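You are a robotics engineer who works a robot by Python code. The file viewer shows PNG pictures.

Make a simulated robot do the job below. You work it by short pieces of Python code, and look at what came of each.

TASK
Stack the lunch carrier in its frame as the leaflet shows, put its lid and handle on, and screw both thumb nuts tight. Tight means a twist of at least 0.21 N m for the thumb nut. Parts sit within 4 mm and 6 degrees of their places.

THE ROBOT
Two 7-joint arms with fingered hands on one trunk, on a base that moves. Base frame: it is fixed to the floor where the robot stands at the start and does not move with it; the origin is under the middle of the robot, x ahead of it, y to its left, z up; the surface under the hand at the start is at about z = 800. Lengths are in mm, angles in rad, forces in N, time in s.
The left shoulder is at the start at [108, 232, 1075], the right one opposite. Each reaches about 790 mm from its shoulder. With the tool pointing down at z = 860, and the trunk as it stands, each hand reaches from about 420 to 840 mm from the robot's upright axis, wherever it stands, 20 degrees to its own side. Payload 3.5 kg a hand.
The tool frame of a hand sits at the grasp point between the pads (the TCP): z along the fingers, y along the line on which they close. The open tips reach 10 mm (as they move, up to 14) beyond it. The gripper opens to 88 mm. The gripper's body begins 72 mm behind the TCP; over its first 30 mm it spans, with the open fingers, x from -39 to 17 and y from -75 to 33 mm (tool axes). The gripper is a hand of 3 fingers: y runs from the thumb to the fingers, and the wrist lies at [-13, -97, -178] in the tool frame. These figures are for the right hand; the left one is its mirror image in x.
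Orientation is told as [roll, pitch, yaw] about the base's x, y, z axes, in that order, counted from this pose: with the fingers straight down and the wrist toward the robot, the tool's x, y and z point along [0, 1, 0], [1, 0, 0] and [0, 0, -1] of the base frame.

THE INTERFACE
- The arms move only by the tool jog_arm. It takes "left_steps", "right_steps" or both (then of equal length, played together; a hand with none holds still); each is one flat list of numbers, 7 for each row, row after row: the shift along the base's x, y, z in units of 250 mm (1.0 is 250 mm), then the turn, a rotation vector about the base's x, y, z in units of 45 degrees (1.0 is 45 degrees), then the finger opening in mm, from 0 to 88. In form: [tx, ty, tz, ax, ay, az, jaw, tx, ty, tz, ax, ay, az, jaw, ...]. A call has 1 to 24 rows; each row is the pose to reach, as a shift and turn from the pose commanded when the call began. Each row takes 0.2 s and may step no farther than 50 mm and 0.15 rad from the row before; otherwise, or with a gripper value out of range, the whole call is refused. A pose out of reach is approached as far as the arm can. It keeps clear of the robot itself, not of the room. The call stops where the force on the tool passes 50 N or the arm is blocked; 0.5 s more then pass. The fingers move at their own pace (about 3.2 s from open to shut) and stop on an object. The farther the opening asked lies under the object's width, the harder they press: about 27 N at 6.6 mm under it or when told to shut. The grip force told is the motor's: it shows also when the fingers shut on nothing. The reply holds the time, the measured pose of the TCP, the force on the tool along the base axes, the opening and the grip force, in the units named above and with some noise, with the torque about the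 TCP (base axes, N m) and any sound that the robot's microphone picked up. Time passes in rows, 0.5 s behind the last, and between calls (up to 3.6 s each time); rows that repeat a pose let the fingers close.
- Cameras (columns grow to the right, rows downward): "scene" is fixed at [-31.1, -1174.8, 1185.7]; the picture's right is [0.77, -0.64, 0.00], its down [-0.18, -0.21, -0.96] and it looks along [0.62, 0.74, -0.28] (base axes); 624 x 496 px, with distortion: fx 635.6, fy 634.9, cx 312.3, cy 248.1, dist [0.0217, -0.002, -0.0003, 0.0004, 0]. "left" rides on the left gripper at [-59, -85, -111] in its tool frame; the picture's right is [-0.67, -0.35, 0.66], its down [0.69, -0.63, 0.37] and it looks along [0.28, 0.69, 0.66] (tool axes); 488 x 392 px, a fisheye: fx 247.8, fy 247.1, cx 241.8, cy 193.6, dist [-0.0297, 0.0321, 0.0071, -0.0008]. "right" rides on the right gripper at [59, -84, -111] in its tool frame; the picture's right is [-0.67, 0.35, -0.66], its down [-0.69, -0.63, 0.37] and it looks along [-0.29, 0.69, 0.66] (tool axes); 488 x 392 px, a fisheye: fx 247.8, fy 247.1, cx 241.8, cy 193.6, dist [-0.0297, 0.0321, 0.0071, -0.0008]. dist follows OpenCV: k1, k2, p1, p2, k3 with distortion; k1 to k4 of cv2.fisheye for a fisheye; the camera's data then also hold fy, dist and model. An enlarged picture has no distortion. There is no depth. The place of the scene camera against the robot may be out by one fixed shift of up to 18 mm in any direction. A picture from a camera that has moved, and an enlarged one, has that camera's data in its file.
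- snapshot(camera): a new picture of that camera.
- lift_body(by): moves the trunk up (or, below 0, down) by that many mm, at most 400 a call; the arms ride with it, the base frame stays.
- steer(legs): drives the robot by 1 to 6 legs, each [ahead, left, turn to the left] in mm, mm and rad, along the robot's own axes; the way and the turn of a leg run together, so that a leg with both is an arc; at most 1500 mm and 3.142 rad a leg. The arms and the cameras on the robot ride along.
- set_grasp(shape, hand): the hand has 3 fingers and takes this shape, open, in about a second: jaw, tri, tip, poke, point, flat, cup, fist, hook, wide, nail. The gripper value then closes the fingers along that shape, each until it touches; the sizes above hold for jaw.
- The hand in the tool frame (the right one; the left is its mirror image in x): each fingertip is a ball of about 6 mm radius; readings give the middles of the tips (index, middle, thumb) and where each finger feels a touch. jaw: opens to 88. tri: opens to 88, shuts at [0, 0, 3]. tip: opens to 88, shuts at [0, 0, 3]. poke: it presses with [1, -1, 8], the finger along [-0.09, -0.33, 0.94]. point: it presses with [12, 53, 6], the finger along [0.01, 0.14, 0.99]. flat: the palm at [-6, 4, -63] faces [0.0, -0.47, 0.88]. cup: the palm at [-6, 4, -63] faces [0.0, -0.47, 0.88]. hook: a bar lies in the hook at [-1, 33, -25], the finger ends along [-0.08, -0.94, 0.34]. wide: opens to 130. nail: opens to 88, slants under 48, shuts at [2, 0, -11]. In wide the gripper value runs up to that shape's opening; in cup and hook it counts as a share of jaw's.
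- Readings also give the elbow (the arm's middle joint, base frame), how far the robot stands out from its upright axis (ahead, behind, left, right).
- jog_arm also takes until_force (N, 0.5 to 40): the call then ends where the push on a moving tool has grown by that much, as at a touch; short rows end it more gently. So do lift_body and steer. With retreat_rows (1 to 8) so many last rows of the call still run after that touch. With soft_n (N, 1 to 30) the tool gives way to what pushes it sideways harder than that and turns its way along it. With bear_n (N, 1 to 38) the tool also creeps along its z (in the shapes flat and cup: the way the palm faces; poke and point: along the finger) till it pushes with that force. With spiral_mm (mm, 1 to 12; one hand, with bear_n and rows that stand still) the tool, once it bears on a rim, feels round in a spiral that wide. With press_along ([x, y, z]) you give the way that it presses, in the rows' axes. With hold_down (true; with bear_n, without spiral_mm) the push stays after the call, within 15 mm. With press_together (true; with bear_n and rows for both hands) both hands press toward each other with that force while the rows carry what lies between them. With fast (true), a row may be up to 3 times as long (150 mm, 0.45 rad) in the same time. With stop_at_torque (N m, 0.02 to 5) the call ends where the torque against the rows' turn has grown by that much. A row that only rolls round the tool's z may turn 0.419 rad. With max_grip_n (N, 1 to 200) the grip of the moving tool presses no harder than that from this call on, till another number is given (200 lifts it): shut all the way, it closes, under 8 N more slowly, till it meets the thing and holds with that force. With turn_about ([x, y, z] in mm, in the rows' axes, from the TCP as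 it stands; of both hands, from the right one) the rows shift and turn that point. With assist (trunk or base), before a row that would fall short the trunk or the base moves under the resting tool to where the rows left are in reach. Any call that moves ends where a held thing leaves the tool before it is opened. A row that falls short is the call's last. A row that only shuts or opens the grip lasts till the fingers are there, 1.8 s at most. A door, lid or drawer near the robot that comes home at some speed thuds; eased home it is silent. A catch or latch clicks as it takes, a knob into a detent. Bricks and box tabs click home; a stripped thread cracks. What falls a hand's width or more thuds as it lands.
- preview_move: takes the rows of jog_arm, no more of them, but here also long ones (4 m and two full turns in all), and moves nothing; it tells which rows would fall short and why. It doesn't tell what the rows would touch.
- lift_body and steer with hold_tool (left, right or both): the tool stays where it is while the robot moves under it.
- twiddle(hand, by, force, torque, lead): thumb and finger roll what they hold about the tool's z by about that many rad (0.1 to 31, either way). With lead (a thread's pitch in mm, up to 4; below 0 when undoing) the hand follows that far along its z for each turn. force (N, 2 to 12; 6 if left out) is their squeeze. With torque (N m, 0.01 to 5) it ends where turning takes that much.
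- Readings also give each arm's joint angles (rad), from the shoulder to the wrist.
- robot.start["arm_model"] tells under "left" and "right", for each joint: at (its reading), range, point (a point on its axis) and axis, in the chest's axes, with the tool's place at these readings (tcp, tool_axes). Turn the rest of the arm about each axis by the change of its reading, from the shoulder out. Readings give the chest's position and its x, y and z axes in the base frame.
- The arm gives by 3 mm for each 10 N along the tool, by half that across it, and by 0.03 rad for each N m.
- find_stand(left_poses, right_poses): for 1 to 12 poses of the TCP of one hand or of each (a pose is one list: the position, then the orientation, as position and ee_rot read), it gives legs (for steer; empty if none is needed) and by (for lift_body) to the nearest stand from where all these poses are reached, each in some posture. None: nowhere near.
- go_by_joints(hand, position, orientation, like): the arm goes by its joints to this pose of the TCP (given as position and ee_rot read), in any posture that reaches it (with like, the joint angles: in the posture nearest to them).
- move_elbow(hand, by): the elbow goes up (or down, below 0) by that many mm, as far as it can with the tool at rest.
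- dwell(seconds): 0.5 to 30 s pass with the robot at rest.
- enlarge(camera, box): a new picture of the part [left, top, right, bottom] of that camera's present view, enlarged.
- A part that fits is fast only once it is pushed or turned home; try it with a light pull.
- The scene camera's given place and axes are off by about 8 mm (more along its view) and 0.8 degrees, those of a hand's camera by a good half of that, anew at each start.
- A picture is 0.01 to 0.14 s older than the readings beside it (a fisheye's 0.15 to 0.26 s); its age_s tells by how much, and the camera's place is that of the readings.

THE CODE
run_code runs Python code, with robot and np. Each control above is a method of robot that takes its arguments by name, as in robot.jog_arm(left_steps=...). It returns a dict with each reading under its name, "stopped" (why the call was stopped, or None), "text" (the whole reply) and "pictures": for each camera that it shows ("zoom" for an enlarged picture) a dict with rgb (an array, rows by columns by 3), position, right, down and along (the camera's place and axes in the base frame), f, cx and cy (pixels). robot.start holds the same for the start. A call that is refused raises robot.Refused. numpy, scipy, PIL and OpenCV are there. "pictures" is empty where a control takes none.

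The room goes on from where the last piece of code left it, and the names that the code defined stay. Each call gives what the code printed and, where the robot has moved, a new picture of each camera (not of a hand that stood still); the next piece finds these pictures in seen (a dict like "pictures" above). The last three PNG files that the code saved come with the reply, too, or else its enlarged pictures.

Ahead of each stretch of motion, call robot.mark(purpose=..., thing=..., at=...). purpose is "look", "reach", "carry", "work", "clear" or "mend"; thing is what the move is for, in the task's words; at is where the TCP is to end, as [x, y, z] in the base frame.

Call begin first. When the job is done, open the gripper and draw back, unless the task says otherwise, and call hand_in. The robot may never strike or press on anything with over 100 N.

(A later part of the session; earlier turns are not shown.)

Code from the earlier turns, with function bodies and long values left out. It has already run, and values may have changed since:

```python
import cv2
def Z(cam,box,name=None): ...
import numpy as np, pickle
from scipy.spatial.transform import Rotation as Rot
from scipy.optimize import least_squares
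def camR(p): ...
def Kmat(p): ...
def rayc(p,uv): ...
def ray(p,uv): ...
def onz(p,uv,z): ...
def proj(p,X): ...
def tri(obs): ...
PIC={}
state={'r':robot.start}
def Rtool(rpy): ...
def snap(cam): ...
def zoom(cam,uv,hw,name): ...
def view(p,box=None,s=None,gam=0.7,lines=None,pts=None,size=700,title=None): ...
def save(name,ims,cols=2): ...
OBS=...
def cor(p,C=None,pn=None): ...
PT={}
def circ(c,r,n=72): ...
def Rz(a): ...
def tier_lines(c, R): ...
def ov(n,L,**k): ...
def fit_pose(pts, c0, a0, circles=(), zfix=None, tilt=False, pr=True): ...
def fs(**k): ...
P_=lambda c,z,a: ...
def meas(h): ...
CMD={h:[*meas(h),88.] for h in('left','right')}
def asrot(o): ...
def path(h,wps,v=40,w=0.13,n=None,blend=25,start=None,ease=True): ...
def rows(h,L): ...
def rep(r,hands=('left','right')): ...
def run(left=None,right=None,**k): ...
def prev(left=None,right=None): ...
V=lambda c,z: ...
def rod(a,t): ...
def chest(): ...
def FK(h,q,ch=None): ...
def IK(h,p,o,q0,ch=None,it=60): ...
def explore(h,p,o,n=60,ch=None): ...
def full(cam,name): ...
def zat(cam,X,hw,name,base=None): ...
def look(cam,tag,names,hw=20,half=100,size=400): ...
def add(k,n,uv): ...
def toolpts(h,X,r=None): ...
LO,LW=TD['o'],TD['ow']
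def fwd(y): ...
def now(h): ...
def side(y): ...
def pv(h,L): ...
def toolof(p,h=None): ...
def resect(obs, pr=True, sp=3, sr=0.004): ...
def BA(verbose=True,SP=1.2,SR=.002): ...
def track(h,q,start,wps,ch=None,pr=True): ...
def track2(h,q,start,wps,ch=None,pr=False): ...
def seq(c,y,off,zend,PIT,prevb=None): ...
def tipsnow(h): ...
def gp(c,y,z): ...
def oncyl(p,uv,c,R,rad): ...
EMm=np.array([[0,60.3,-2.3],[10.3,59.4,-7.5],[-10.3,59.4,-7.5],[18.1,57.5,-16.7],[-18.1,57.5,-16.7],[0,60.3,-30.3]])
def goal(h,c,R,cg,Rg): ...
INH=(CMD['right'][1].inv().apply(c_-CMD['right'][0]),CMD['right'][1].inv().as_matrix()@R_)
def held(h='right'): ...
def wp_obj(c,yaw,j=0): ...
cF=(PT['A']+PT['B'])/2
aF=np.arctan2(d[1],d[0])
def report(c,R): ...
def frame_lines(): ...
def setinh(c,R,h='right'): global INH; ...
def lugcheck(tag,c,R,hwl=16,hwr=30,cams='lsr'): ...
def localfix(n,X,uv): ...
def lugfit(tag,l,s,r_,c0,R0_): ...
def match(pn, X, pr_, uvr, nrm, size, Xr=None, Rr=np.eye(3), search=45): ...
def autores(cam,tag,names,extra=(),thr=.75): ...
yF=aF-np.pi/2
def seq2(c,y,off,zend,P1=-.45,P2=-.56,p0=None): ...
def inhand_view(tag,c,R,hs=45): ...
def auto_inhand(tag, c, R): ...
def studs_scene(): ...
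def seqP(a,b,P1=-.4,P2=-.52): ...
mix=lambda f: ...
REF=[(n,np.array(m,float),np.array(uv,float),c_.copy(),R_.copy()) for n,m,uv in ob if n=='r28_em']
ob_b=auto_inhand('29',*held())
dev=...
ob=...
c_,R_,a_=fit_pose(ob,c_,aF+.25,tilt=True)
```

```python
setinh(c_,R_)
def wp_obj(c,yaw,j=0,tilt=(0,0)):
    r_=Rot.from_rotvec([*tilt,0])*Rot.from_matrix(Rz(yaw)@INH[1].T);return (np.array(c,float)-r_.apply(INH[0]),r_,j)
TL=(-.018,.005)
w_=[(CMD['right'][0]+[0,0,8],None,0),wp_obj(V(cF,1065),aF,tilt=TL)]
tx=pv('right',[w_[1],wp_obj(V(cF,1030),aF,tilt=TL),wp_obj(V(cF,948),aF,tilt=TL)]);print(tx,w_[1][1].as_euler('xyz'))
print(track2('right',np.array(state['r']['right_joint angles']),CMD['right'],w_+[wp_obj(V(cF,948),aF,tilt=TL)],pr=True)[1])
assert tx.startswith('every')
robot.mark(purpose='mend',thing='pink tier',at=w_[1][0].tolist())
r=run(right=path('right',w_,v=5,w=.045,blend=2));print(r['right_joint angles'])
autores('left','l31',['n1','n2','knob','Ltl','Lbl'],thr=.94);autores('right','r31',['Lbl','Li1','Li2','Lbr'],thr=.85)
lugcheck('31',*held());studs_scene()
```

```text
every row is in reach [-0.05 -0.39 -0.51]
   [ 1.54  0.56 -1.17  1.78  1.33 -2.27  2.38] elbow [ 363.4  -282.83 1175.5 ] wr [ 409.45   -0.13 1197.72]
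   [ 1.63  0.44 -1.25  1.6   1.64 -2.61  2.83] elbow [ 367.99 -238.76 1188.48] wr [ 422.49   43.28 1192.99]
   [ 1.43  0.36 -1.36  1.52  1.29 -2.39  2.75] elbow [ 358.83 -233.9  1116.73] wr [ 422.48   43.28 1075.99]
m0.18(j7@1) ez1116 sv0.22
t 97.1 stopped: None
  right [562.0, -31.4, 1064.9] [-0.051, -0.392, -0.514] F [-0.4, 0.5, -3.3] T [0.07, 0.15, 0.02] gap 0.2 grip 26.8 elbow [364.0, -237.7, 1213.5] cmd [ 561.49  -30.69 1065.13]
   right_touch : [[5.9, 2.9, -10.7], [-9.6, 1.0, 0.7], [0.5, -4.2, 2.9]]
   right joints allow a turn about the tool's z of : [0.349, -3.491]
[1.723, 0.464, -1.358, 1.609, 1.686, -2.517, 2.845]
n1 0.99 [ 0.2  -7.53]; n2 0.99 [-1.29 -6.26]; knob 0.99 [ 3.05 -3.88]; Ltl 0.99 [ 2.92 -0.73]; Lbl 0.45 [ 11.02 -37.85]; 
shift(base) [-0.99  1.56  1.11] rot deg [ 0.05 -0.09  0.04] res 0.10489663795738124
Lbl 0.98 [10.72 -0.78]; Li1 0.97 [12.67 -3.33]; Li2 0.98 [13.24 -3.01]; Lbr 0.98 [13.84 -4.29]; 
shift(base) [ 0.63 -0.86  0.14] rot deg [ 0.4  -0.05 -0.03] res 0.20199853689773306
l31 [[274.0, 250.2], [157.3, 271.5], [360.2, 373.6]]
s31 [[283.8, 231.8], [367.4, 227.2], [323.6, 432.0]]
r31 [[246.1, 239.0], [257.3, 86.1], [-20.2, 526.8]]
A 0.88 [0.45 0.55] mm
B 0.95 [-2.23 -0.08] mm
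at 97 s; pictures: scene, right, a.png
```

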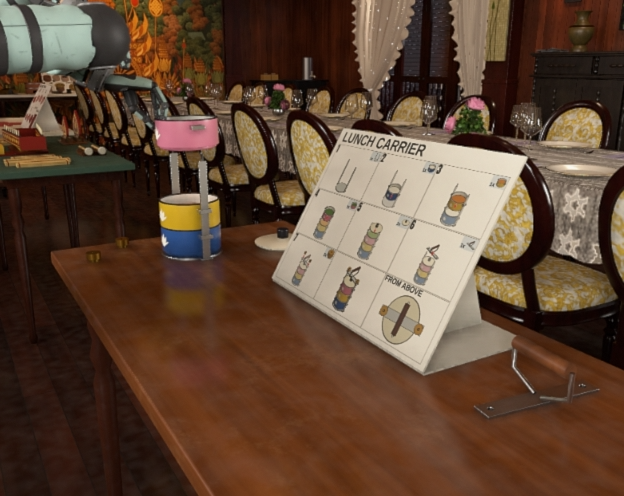

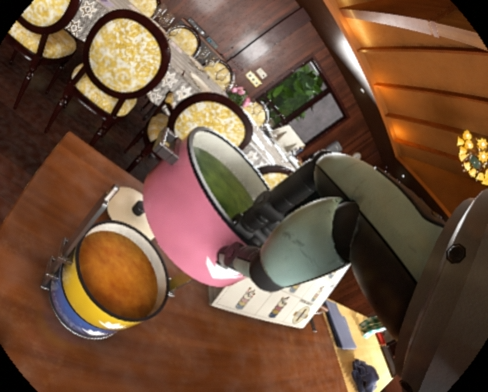

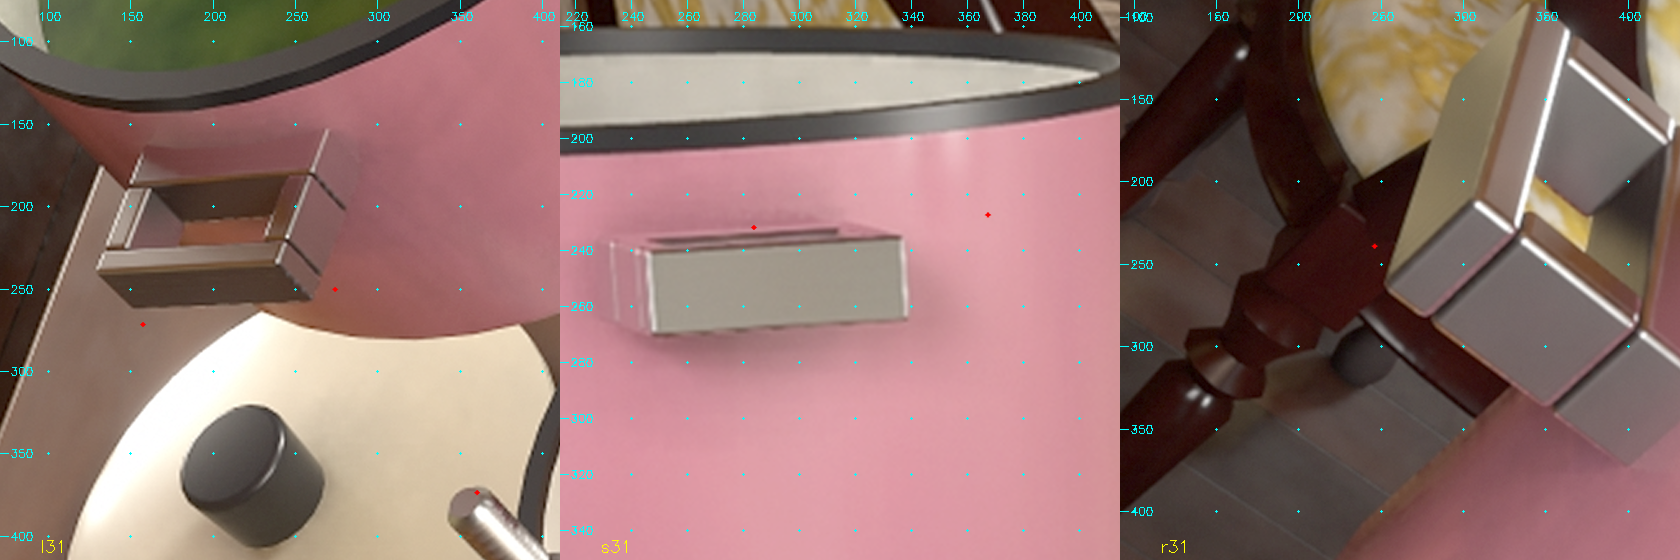

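```python
def scene_track(refname,box,X,n=6,dt=.6):
    pr_=PIC[refname];T=pr_['rgb'][box[1]:box[3],box[0]:box[2]].astype(np.float32)
    for i in range(n):
        r=robot.dwell(seconds=dt);state['r']=r
        p=zat('scene',X,35,'s_tr');C=cv2.matchTemplate(p['rgb'].astype(np.float32),T,cv2.TM_CCOEFF_NORMED);_,mx,_,(x,y)=cv2.minMaxLoc(C)
        print(r['time_s'],'%.2f'%mx,np.array([x-box[0]-p['cx']+pr_['cx'],y-box[1]-p['cy']+pr_['cy']])/3.7,r['right_fingertips'],r['right_grasp_force'],r['right_touch'][0])
c_,R_=held();scene_track('s31',[238,230,345,275],c_+R_@[-68,0,-6],n=8)
save('a.png',view('s_tr',size=300))
```

```text
97.7 0.94 [-1.08 -0.81] [[4.2, 1.6, 2.3], [-8.6, 4.3, 3.2], [0.4, -8.4, 1.4]] 26.7 [6.1, 2.6, -11.8]
98.3 0.93 [-1.08 -0.81] [[4.2, 1.6, 2.3], [-8.6, 4.3, 3.2], [0.4, -8.4, 1.4]] 27.4 [6.3, 2.8, -11.4]
98.9 0.93 [-1.08 -0.81] [[4.2, 1.6, 2.3], [-8.6, 4.3, 3.2], [0.4, -8.4, 1.4]] 26.9 [6.1, 2.6, -10.5]
99.5 0.91 [-1.08 -0.54] [[4.2, 1.6, 2.3], [-8.6, 4.3, 3.2], [0.4, -8.4, 1.4]] 27.2 [6.6, 2.4, -11.4]
100.1 0.72 [-9.73  1.89] [[4.3, 2.6, 3.5], [-10.2, 1.4, 1.1], [4.4, -8.0, 2.2]] 26.9 [7.3, 3.8, -10.0]
Traceback (most recent call last):
  File "code79", line 8, in <module>
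    c_,R_=held();scene_track('s31',[238,230,345,275],c_+R_@[-68,0,-6],n=8)
                 ~~~~~~~~~~~^^^^^^^^^^^^^^^^^^^^^^^^^^^^^^^^^^^^^^^^^^^^^^
  File "code79", line 7, in scene_track
    print(r['time_s'],'%.2f'%mx,np.array([x-box[0]-p['cx']+pr_['cx'],y-box[1]-p['cy']+pr_['cy']])/3.7,r['right_fingertips'],r['right_grasp_force'],r['right_touch'][0])
                                                                                                                                                   ~^^^^^^^^^^^^^^^
KeyError: 'right_touch'
at 101 s; pictures: scene, 568_zoom.png, 571_zoom.png, 574_zoom.png
```

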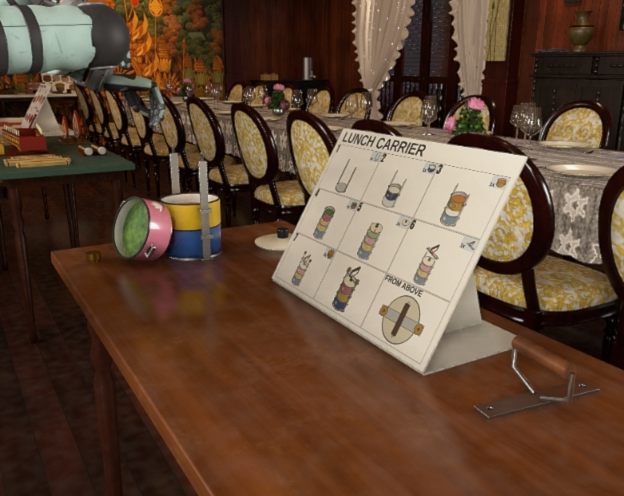

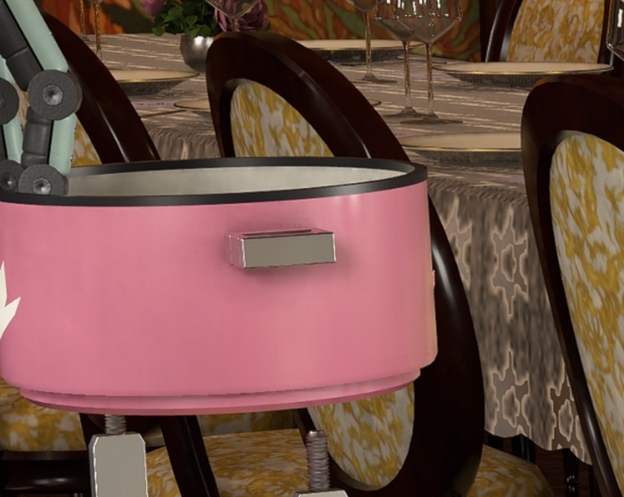

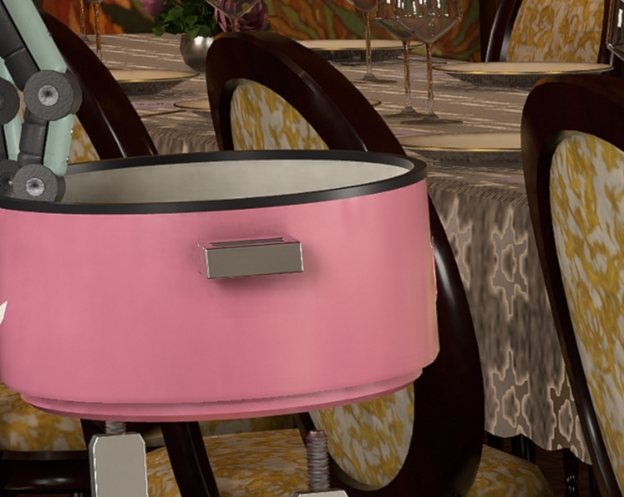

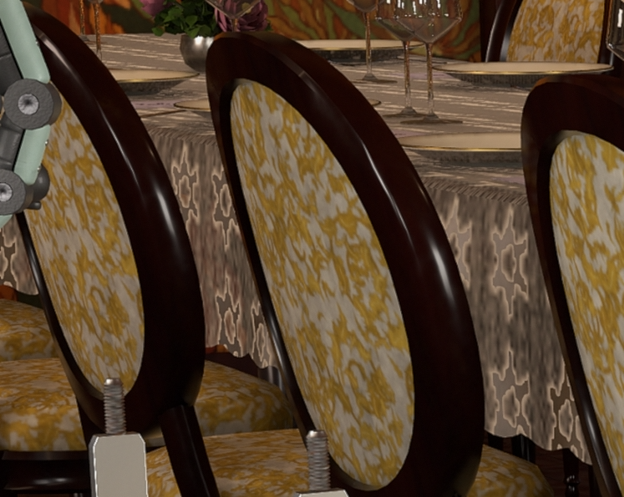

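```python
print(state['r']['text'][-900:])
r=robot.dwell(seconds=1.0);rep(r)
full('scene','s32');full('left','l32');full('right','r32')
save('a.png',[view('s32',s=1),view('l32',s=1),view('r32',s=1)],3)
```

```text
asp_force: 0.1
left_shape: jaw
left_fingertips: [[-4.8, 49.4, 2.9], [9.2, 50.2, 2.8], [0.6, -49.7, 0.6]]
left_joint angles: [1.489, 1.122, -0.785, 1.543, 2.154, -1.621, 0.463]
left_elbow: [292.6, 431.9, 1225.7]
right_position: [561.2, -30.5, 1065.4]
right_ee_rot: [-0.049, -0.397, -0.517]
right_ft_force: [-0.6, -0.3, -0.9]
right_mean force: [0.1, -0.14, -2.3]
right_ft_torque: [-0.03, -0.01, -0.03]
right_finger_gap: 0.2
right_grasp_force: 27.6
right_shape: jaw
right_fingertips: [[4.1, -7.5, -0.6], [-9.3, -5.6, -2.2], [13.7, 12.1, -7.9]]
right_joint angles: [1.723, 0.464, -1.358, 1.613, 1.682, -2.519, 2.847]
right_elbow: [366.9, -239.2, 1216.0]
trunk travel left (down, up): [-253.0, 202.0]
robot x, y, heading: [-1.8, -2.8, 0.007]
stands out: [614.0, 230.0, 507.0, 312.0]
chest position: [7.0, 0.3, 1177.6]
chest axes: [[0.9936, -0.0001, -0.1127], [0.0, 1.0, -0.0009], [0.1127, 0.0009, 0.9936]]
t 103.4 stopped: None
  left [557.9, 193.9, 1170.4] [-0.005, -0.007, -0.803] F [-0.3, -0.3, -0.2] T [0.03, -0.02, -0.04] gap 87.9 grip 0.0 elbow [292.6, 431.9, 1225.7] cmd [ 558.6  190.5 1170.2]
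  right [561.6, -29.6, 1063.2] [-0.046, -0.389, -0.514] F [-0.1, -0.1, -0.2] T [0.01, 0.0, 0.02] gap 1.3 grip 0.1 elbow [365.6, -239.1, 1212.5] cmd [ 561.49  -30.69 1065.13]
   left_mean force : [0.13, 0.0, 0.11]
   right_mean force : [-0.12, 0.07, 0.01]
at 103 s; pictures: scene, a.png
```

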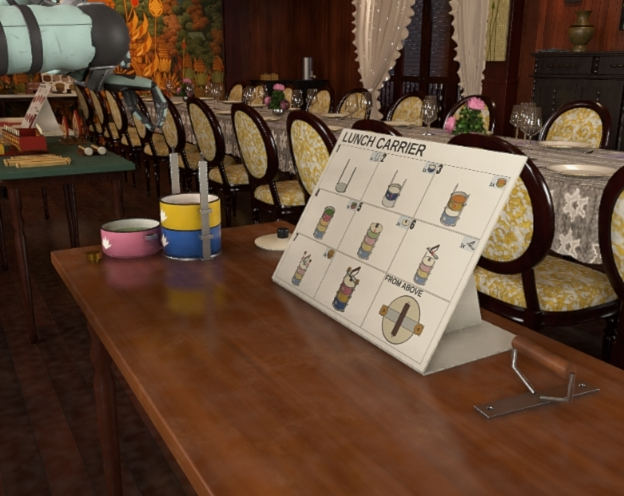

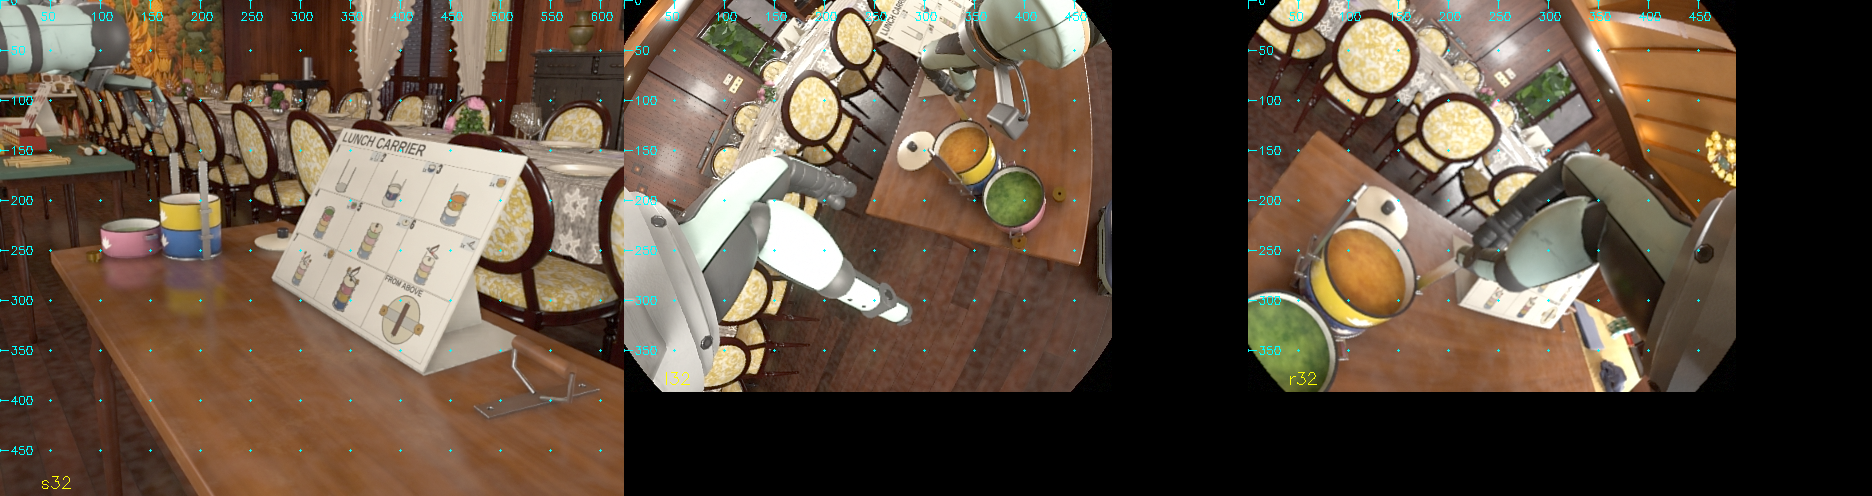

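```python
autores('left','l33',['n2','knob','Ltl','Lbl'],thr=.94);autores('right','r33',['Lbl','Li1','Li2','Lbr','knob'],thr=.85)
ims=look('left','l33y',['A','B'],size=330)+look('right','r33y',['A'],size=330)
zoom('scene',(188,160),35,'s33_top');ims.append(view('s33_top',box=[150,100,470,300],size=520))
save('a.png',ims,4)
zoom('left',(390,200),48,'l33P');zoom('scene',(135,240),38,'s33P');zoom('scene',(192,228),38,'s33F')
save('b.png',[view('l33P',size=620),view('s33P',s=1),view('s33F',s=1)],3)
```

```text
n2 0.99 [-3.46 -5.69]; knob 0.99 [ 1.3  -3.33]; Ltl 1.00 [ 0.08 -0.05]; Lbl 0.48 [ 12.8  -27.43]; 
shift(base) [-1.25  1.03  1.05] rot deg [ 0.1  -0.09  0.02] res 0.11622855032732105
Lbl 0.98 [6.33 0.17]; Li1 0.97 [ 5.85 -1.07]; Li2 0.98 [ 6.12 -0.84]; Lbr 0.98 [ 6.9  -1.95]; knob 0.97 [6.62 2.23]; 
shift(base) [0.31 0.54 0.54] rot deg [0.19 0.02 0.  ] res 0.23112788755787506
l33y_A [233.79 246.95]
l33y_B [228.17 255.58]
r33y_A [258.13 249.44]
at 103 s; pictures: b.png
```

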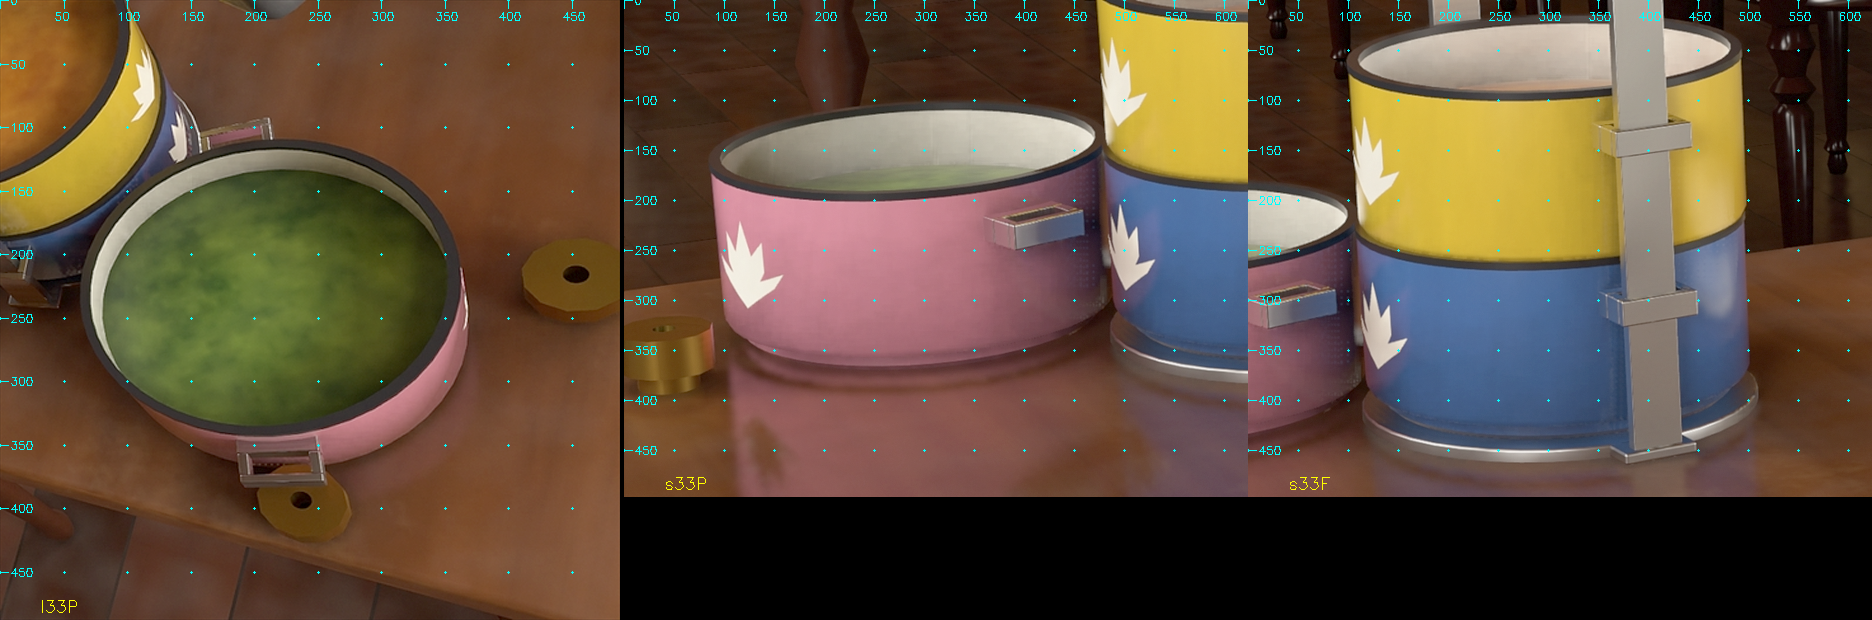

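View /workdir/runs/start0/a.png

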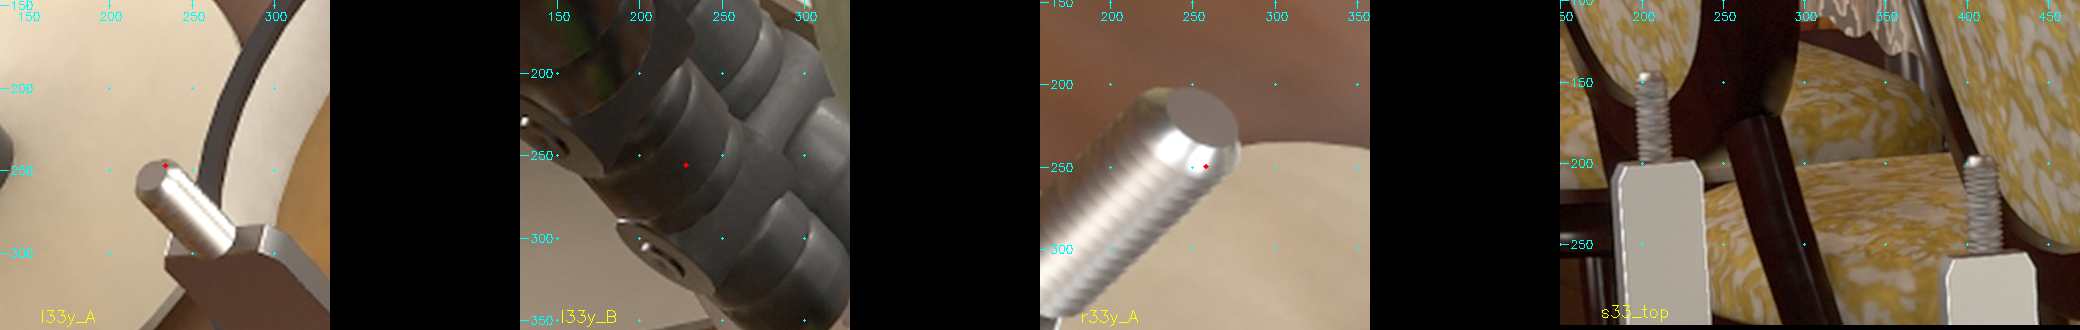

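```python
Aold,Bold=PT['A'].copy(),PT['B'].copy()
X,e=tri([(cor('l33y_A'),(224.8,254.8)),(cor('r33y_A'),(255.8,220.6)),(cor('s33_top'),(205.5,145.7))]);print(X,e,X-Aold)
def fB(x):
    A_=np.r_[x[:2],Aold[2]];B_=A_-136.1*fwd(x[2]);res=[]
    for n,P,uv in(('l33y_A',A_,(224.8,254.8)),('r33y_A',A_,(255.8,220.6)),('s33_top',A_,(205.2,146)),('s33_top',B_,(407.8,198))):
        p=cor(n);d=ray(p,uv)[0];v=P-p['position'];res+=list(v-d*(v@d))
    return res
s_=least_squares(fB,[*Aold[:2],aF]);print(s_.x[:2],np.degrees(s_.x[2]),np.abs(s_.fun).max())
def set_frame(A2,a2):
    global cF,aF,yF
    Rr=Rz(a2-aF);A1=PT['A'].copy()
    for k in('A','B','tB1','tB2'): PT[k]=Rr@(PT[k]-A1)+np.r_[A2[:2],A1[2]]
    aF=a2;yF=aF-np.pi/2;cF=(PT['A']+PT['B'])/2;print('frame',cF,np.degrees(aF))
PT0={k:v.copy() for k,v in PT.items()}
set_frame(s_.x[:2],s_.x[2])
OBS['A']=[('l33y_A',(224.8,254.8)),('r33y_A',(255.8,220.6)),('s33_top',(205.2,146))];OBS['B']=[('s33_top',(407.8,198))]
cP,RP,aP=fit_pose([('l33P',(LO,-LW,0),(190.5,381)),('l33P',(LO,LW,0),(256,378.7)),('l33P',(-LO,-LW,0),(157.5,105.5)),('l33P',(-LO,LW,0),(211.8,93)),('s33P',(-LO,LW,0),(392,226)),('s33P',(-LO,-LW,0),(459,212))],[515,40,846],1.6,tilt=True)
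PT['n1']=onz(cor('l33P'),(237,393.7),PT0['n1'][2]);OBS['n1']=[('l33P',(237,393.7))];print(PT['n1'],np.linalg.norm((cP-cF)[:2]))
qR=np.array(state['r']['right_joint angles']);qL=np.array(state['r']['left_joint angles']);y0=aP-np.pi/2
for P1 in(-.2,-.35):
  for h,q,ofs in(('right',qR,(.7,.85,1.)),('left',qL,(-.7,-.85,-1.))):
    for of in ofs:
        a,b=y0+of,yF+of
        w_=[(gp(cP,a,980),[0,P1,a],22),(gp(cP,a,848),[0,P1,a],22),(gp(cP,a,1070),[0,P1,a],0),(gp(cF,b,1075),[0,P1,b],0),(gp(cF,b,953),[0,P1,b],0)]
        qq,tx,m=track2(h,q,CMD[h],w_);print(P1,h,of,tx,qq,pv(h,w_)[:100])
```

```text
[ 623.59   23.28 1012.66] [0.41 0.77 0.37] [1.85 1.27 0.39]
[623.71  23.19] 83.88197121519639 0.7438137615888252
frame [ 616.45  -44.51 1012.27] 83.88197121519639
fit [525.2   39.76 845.71] yaw,tilts [96.91 -0.43  0.95] rms 0.23 max 0.52
[514.67 113.84 816.78] 124.20195725246205
-0.2 right 0.7 m0.34(j7@0) ez1060 sv0.27 [ 1.27  0.92 -1.21  1.77  1.1  -0.9   1.  ] every row is in reach
-0.2 right 0.85 m0.35(j7@0) ez1073 sv0.23 [ 1.3   0.95 -1.25  1.69  1.3  -0.73  0.64] every row is in reach
-0.2 right 1.0 m0.36(j7@0) ez1086 sv0.17 [ 1.32  0.95 -1.27  1.59  1.63 -0.66  0.2 ] every row is in reach
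-0.2 left -0.7 m0.33(j4@2) ez1025 sv0.30 [ 1.18  0.62 -0.96  1.55  1.24 -1.03  0.59] left hand would fall short: row 4, 5 (row 4: the arm would meet the other arm; short by 122.0 mm and
-0.2 left -0.85 m0.39(j4@2) ez1021 sv0.29 [ 1.17  0.61 -0.9   1.45  1.45 -1.01  0.26] left hand would fall short: row 4, 5 (row 4: the arm would meet the other arm; short by 67.0 mm and 
-0.2 left -1.0 m0.47(j4@2) ez1018 sv0.28 [ 1.17  0.57 -0.84  1.33  1.67 -1.07 -0.06] every row is in reach
-0.35 right 0.7 m0.33(j7@0) ez1062 sv0.25 [ 1.3   0.98 -1.35  1.84  0.75 -0.71  1.25] every row is in reach
-0.35 right 0.85 m0.34(j7@0) ez1077 sv0.16 [ 1.38  1.02 -1.45  1.76  0.91 -0.44  0.93] every row is in reach
-0.35 right 1.0 m0.35(j7@0) ez1114 sv0.02 [ 1.7   0.99 -1.91  1.64  1.68 -0.    0.09] every row is in reach
-0.35 left -0.7 m0.25(j4@2) ez1000 sv0.28 [ 1.08  0.65 -0.93  1.63  1.07 -0.86  0.59] left hand would fall short: row 4, 5 (row 4: the arm would meet the other arm; short by 101.0 mm and
-0.35 left -0.85 m0.32(j4@2) ez997 sv0.24 [ 1.08  0.64 -0.87  1.52  1.37 -0.83  0.19] left hand would fall short: row 4, 5 (row 4: the arm would meet the other arm; short by 38.0 mm and 
-0.35 left -1.0 m0.41(j4@2) ez1000 sv0.24 [ 1.08  0.59 -0.79  1.38  1.67 -0.92 -0.19] every row is in reach
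at 103 s; pictures: scene
```

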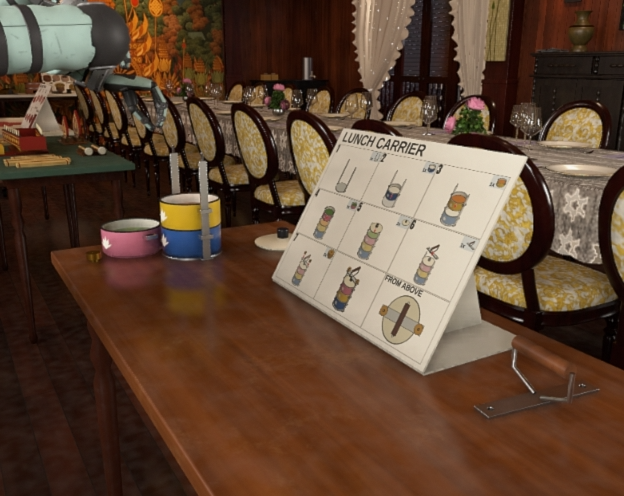

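```python
P1=-.28;PH=dict(right=.9,left=-.9)
def g2(h,c,y,z,j): a=y+PH[h];return (gp(c,a,z),asrot([0,P1,a]),j)
W2={h:[g2(h,cP,y0,1020,22),g2(h,cP,y0,878,22),g2(h,cP,y0,847,22),g2(h,cP+[-8,8,0],y0,1068,22),g2(h,cF,yF,1068,22),g2(h,cF,yF,950,22)] for h in PH}
r=robot.preview_move(**{h+'_steps':rows(h,W2[h]) for h in PH});print(r['text'])
assert r['text'].startswith('every')
robot.mark(purpose='mend',thing='pink tier',at=W2['right'][2][0].tolist())
LR=path('right',W2['right'][:2],blend=20);LL=path('left',W2['left'][:2],blend=20,n=len(LR));print(len(LR))
LR=[(p,o_,22.) for p,o_,j in LR];LL=[(p,o_,22.) for p,o_,j in LL]
r=robot.preview_move(left_steps=rows('left',LL),right_steps=rows('right',LR));print(r['text'][:200])
assert r['text'].startswith('every')
r=run(left=LL,right=LR);print(r['left_fingertips'],r['right_fingertips'])
for h in PH: zat(h,g2(h,cP,y0,860,0)[0],70,h[0]+'34')
save('a.png',[ov(n,tier_lines(cP,aP),size=480,pts=proj(cor(n),tipsnow(h))) for n,h in(('l34','left'),('r34','right'))])
```

```text
every row is in reach
left fingertips at the last pose, as now bent (base frame): [[605.0, -37.0, 963.0], [618.0, -30.0, 962.0], [558.0, 47.0, 936.0]]
right fingertips at the last pose, as now bent (base frame): [[579.0, -81.0, 948.0], [584.0, -90.0, 946.0], [566.0, -91.0, 944.0]]
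18
every row is in reach
left fingertips at the last pose, as now bent (base frame): [[513.0, 45.0, 891.0], [524.0, 54.0, 890.0], [448.0, 116.0, 864.0]]
right fingertips at the last pose, as now bent (ba
t 108.3 stopped: None
  left [482.8, 81.5, 880.2] [-0.001, -0.282, -0.778] F [0.3, -0.6, 0.0] T [0.0, 0.01, 0.03] gap 21.3 grip 0.0 elbow [232.2, 432.6, 1020.8] cmd [482.87  81.57 878.  ]
  right [493.9, -10.9, 877.1] [0.003, -0.28, 1.012] F [-0.2, 0.0, 0.3] T [-0.01, 0.01, -0.01] gap 23.0 grip 0.1 elbow [303.0, -389.1, 1079.2] cmd [494.09 -10.97 878.  ]
   left joints allow a turn about the tool's z of : [4.538, -1.745]
   right joints allow a turn about the tool's z of : [2.094, -0.175]
[[-5.7, 17.3, 3.4], [9.2, 16.6, 2.7], [0.0, -18.3, 2.2]] [[-0.5, 20.3, 2.6], [-10.1, 17.7, 4.4], [-1.1, -18.6, 3.3]]
at 108 s; pictures: scene, right, left, a.png
```

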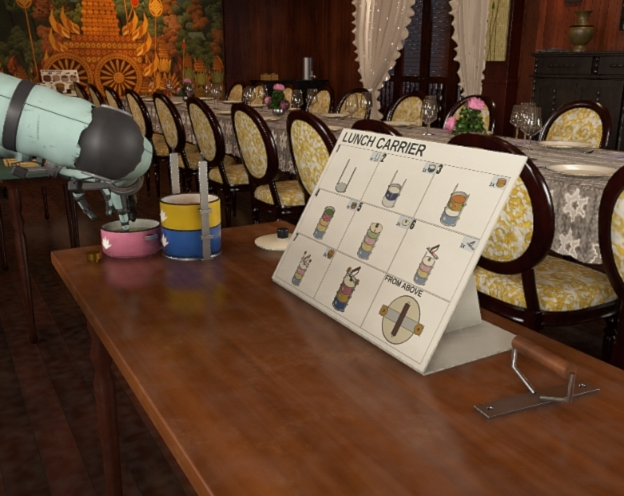

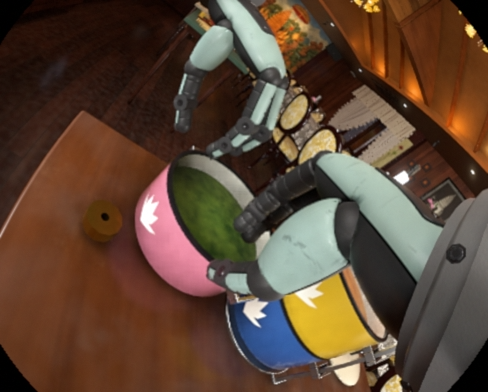

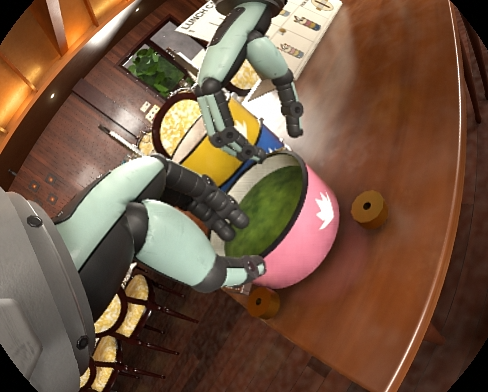

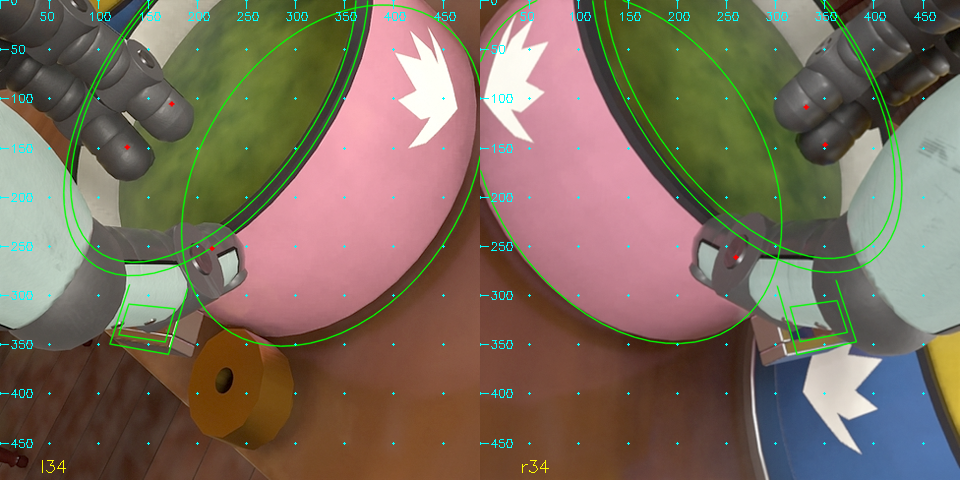

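```python
def both(wl,wr,**k):
    LR=path('right',wr,**k);k2=dict(k);k2['n']=len(LR);return dict(left=path('left',wl,**k2),right=LR)
r=run(**both([g2('left',cP,y0,846,22)],[g2('right',cP,y0,847.5,22)],v=10))
r=run(**{h:[(CMD[h][0],CMD[h][1],0.)]*3 for h in PH});print(r['left_fingertips'],r['right_fingertips'])
assert min(r['left_grasp_force'],r['right_grasp_force'])>15
robot.mark(purpose='carry',thing='pink tier',at=W2['right'][-1][0].tolist())
r=run(**both(*[[(CMD[h][0]+[-3,3,22],None,0)] for h in('left','right')],v=8));print(r['left_fingertips'],r['right_fingertips'])
c_,R_=cP+[-3,3,22],Rz(aP)
zat('scene',c_,38,'s35');save('a.png',ov('s35',tier_lines(c_,R_),s=1))
```

```text
t 109.7 stopped: None
  left [481.9, 82.0, 846.8] [-0.001, -0.281, -0.778] F [0.5, 0.4, 0.0] T [-0.05, -0.01, -0.02] gap 21.3 grip 0.1 elbow [224.2, 427.2, 1008.3] cmd [482.87  81.57 846.  ]
  right [494.8, -10.3, 846.9] [0.003, -0.28, 1.012] F [0.3, 0.2, -0.1] T [0.01, -0.02, -0.02] gap 23.0 grip 0.1 elbow [300.4, -384.9, 1064.4] cmd [494.09 -10.97 847.5 ]
   left joints allow a turn about the tool's z of : [0.349, -1.571]
   right joints allow a turn about the tool's z of : [1.92, -0.175]
t 112.2 stopped: None
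  left [482.0, 81.6, 846.8] [-0.002, -0.28, -0.777] F [0.4, -2.5, -0.3] T [0.08, 0.11, 0.03] gap 0.2 grip 27.0 elbow [225.5, 428.7, 1011.7] cmd [482.87  81.57 846.  ]
  right [492.4, -9.3, 847.0] [0.004, -0.283, 1.016] F [-1.9, 2.7, 1.8] T [0.0, -0.03, 0.08] gap 0.1 grip 26.9 elbow [300.4, -384.9, 1064.4] cmd [494.09 -10.97 847.5 ]
   left_mean force : [0.94, -1.27, -0.11]
   left_touch : [[-4.8, 2.2, 2.7], [9.0, 3.6, 1.6], [-0.1, -2.1, 3.6]]
   right_mean force : [-0.36, 0.87, 1.47]
   right_touch : [[3.9, 0.8, 2.0], [-11.1, 2.8, 4.3], [-1.0, -2.5, 2.9]]
   left joints allow a turn about the tool's z of : [0.349, -1.571]
   right joints allow a turn about the tool's z of : [1.92, -0.175]
[[-4.8, 4.7, 3.8], [9.6, 6.9, 3.1], [-1.4, -5.4, 1.6]] [[4.4, 4.4, 2.2], [-12.3, 4.7, 2.8], [-0.4, -6.5, 2.0]]
t 113.5 stopped: None
  left [479.4, 84.9, 869.8] [-0.002, -0.28, -0.777] F [-0.1, -1.0, -1.8] T [0.09, 0.12, 0.01] gap 0.2 grip 27.3 elbow [225.0, 435.7, 1021.0] cmd [479.87  84.57 868.  ]
  right [491.2, -7.7, 869.2] [0.001, -0.281, 1.013] F [-0.4, 1.3, -0.6] T [-0.01, 0.04, -0.02] gap 1.1 grip 26.6 elbow [297.8, -385.8, 1071.5] cmd [491.09  -7.97 869.5 ]
   left_touch : [[-5.0, 2.5, 1.5], [10.3, 2.5, 1.8], [0.6, -2.5, 2.6]]
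   right_touch : [[2.5, 1.5, 1.5], [-7.4, 1.4, 2.9], [-0.1, -3.0, 3.2]]
   left joints allow a turn about the tool's z of : [0.349, -1.745]
   right joints allow a turn about the tool's z of : [1.92, -0.175]
[[-4.8, 4.7, 3.8], [9.6, 6.9, 3.1], [-1.4, -5.4, 1.6]] [[4.2, 4.3, 2.7], [-5.8, 4.8, 3.1], [0.3, -5.8, 2.1]]
at 114 s; pictures: scene, right, left, a.png
```

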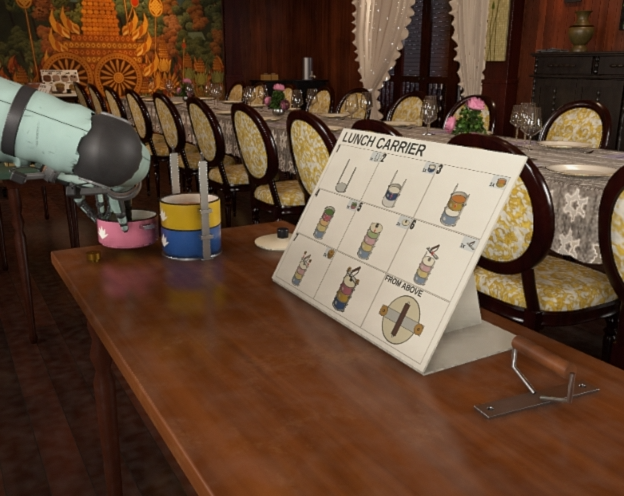

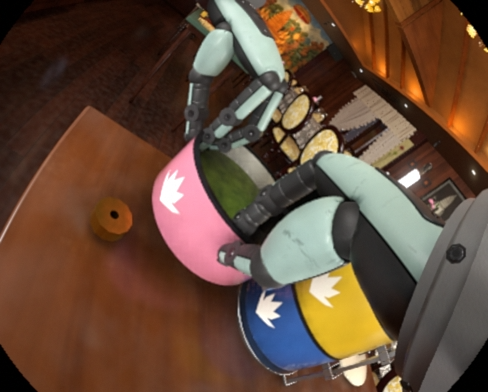

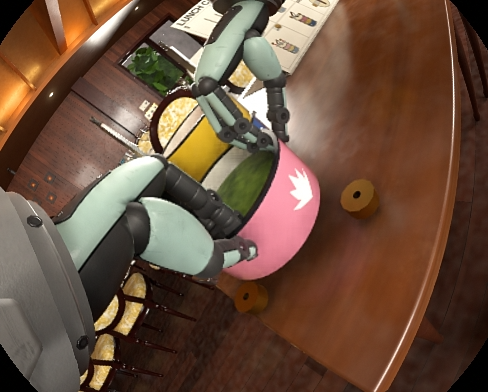

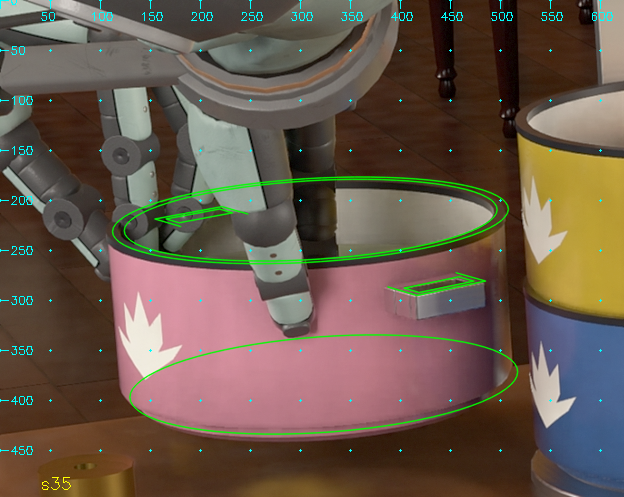

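```python
def setobj(c,R): CMD['obj']=[np.array(c,float),Rot.from_matrix(R),0.]
def objrows(wps,**k):
    c0,r0,_=CMD['obj'];L=path('obj',wps,**k)
    return L,{h:[(p+(o_*r0.inv()).apply(CMD[h][0]-c0),o_*r0.inv()*CMD[h][1],0.) for p,o_,_ in L] for h in PH}
def objrun(wps,guard=None,**k):
    L,H=objrows(wps,**k);before={h:H[h][-1][0] for h in PH}
    r=run(**H,**({'until_force':guard} if guard else {}))
    CMD['obj']=[L[-1][0]+np.mean([CMD[h][0]-before[h] for h in PH],axis=0),L[-1][1],0.];print(r['left_fingertips'],r['right_fingertips']);return r
setobj(c_+[0,0,-1],Rot.from_rotvec(side(y0)*.02).as_matrix()@R_)
r=objrun([(V(c_+[-4,4,0],1066),aP,0),(V(cF,1076),aF,0),(V(cF,1067),aF,0)],v=20,blend=12)
c_,R_=CMD['obj'][0],CMD['obj'][1].as_matrix()
def two_view(tag,c,R):
    ims=[]
    for h in PH:
        zat(h,c+R@[0,60,-16],30,h[0]+tag+'_em');q=proj(cor(h[0]+tag+'_em'),EMm@R.T+c);ims.append(view(h[0]+tag+'_em',s=1,pts=q));print(q.round(0).tolist())
    zat('scene',c+[0,0,-22],36,'s'+tag);ims.append(ov('s'+tag,tier_lines(c,R),s=1))
    save('a.png',ims,3)
two_view('36',c_,R_)
```

```text
t 117.8 stopped: None
  left [583.1, 6.2, 1068.4] [0.014, -0.289, -1.005] F [1.4, -2.5, -2.2] T [0.06, 0.13, 0.04] gap 0.2 grip 26.6 elbow [339.3, 349.2, 1135.9] cmd [ 584.62    5.78 1067.55]
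  right [574.8, -85.6, 1069.1] [-0.016, -0.29, 0.792] F [-0.8, 2.9, -1.3] T [0.02, 0.02, 0.05] gap 0.0 grip 26.8 elbow [301.1, -422.3, 1202.2] cmd [ 574.66  -86.9  1069.05]
   left_touch : [[-4.5, 2.1, 2.6], [9.4, 3.2, 1.2], [1.3, -1.5, 3.4]]
   right_touch : [[6.5, 1.1, 1.2], [-10.4, 2.4, 3.7], [-0.1, -3.6, 3.5]]
   left joints allow a turn about the tool's z of : [1.396, -1.92]
   right joints allow a turn about the tool's z of : [1.745, -2.094]
[[-5.4, 4.5, 4.0], [9.6, 6.9, 3.1], [0.3, -4.3, 1.4]] [[5.4, 4.1, 3.0], [-10.1, 4.7, 2.9], [0.3, -5.8, 2.1]]
[[353.0, 161.0], [300.0, 103.0], [345.0, 298.0], [238.0, 98.0], [310.0, 437.0], [152.0, 330.0]]
[[142.0, 160.0], [148.0, 291.0], [194.0, 104.0], [181.0, 425.0], [254.0, 101.0], [334.0, 325.0]]
at 118 s; pictures: scene, right, left, a.png
```

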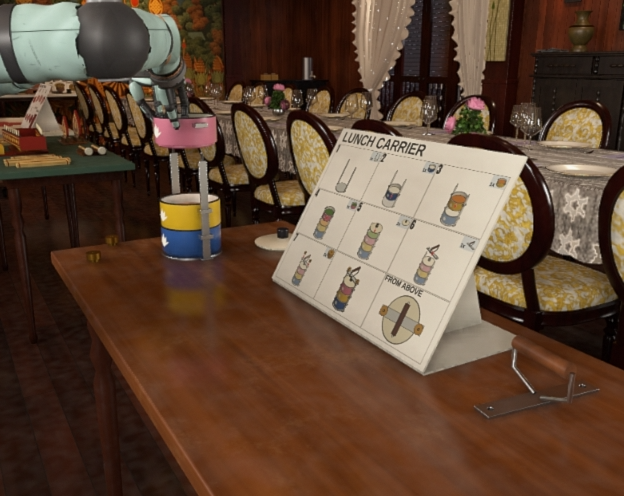

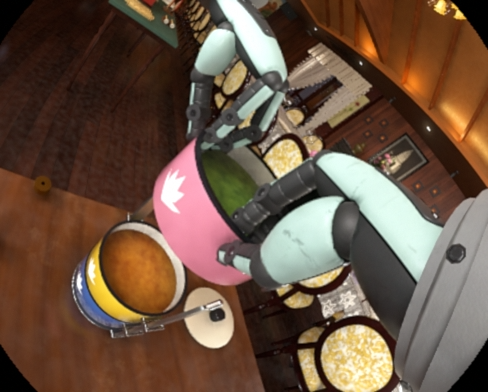

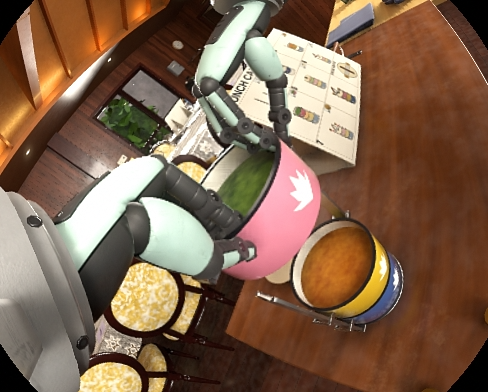

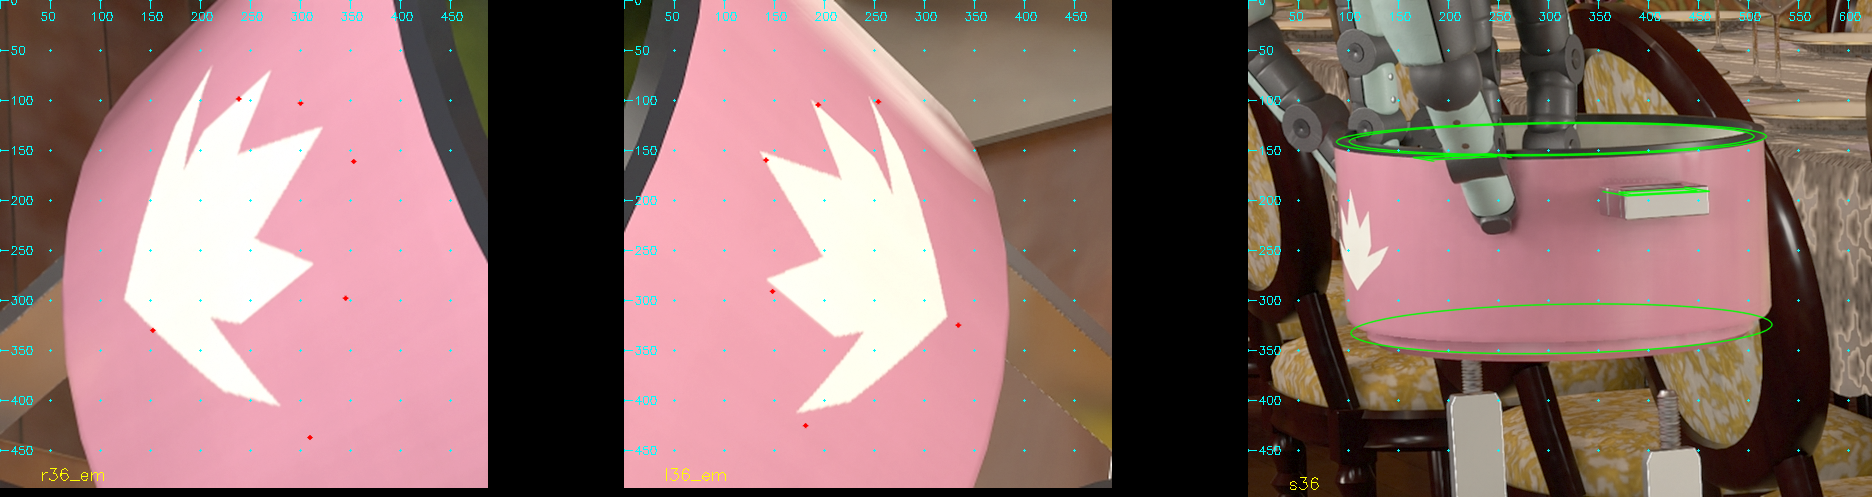

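```python
autores('left','l36',['Lbl','Ltl','Li1','Li2','Lbr','A'],thr=.85);autores('right','r36',['n1','knob','n2'],thr=.8)
obE=[('r36_em',EMm[i],uv) for i,uv in enumerate([(322,127),(270,70),(314,263),(212,66),(280,406),(124,299)])]+[('l36_em',EMm[i],uv) for i,uv in enumerate([(136,151),(142,279),(187,99),(172,413),(245,96),(323,317)])]
obS=[('s36',(-LO,LW,0),(378,190)),('s36',(-LO,-LW,0),(460,186)),('s36',EMm[0],(102,189)),('s36',EMm[2],(121,210)),('s36',EMm[4],(140,247)),('s36',EMm[5],(110,291))]
c_,R_,a_=fit_pose(obE+obS,c_,aF,tilt=True);report(c_,R_)
save('a.png',look('left','l36y',['A'],size=400)+look('right','r36y',['B','knob','n1'],size=400),4)
```

```text
Lbl 0.96 [-7.18 -2.39]; Ltl 0.00 [0. 0.]; Li1 0.99 [-7.82  2.07]; Li2 0.99 [-7.24  2.02]; Lbr 0.98 [-7.91  2.68]; A 0.83 [  3.09 -22.83]; 
shift(base) [-0.36  1.77 -0.16] rot deg [ 0.    0.08 -0.13] res 0.11070343317162212
n1 0.92 [-16.87 -15.24]; knob 0.93 [-8.91 -1.97]; 
shift(base) [ 2.15 -0.66 -1.56] rot deg [-0.17 -0.17  0.08] res 0.0335459349746543
fit [ 615.68  -42.21 1068.04] yaw,tilts [85.12 -0.12 -0.72] rms 0.36 max 0.77
A slot - stud (along, across, up) [ 2.09  2.39 48.7 ]
B slot - stud (along, across, up) [ 2.29 -0.54 48.84]
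l36y_A [237.76 231.93]
r36y_B [247.28 233.02]
r36y_knob [253.76 231.46]
r36y_n1 [264.77 251.91]
at 118 s; pictures: a.png
```

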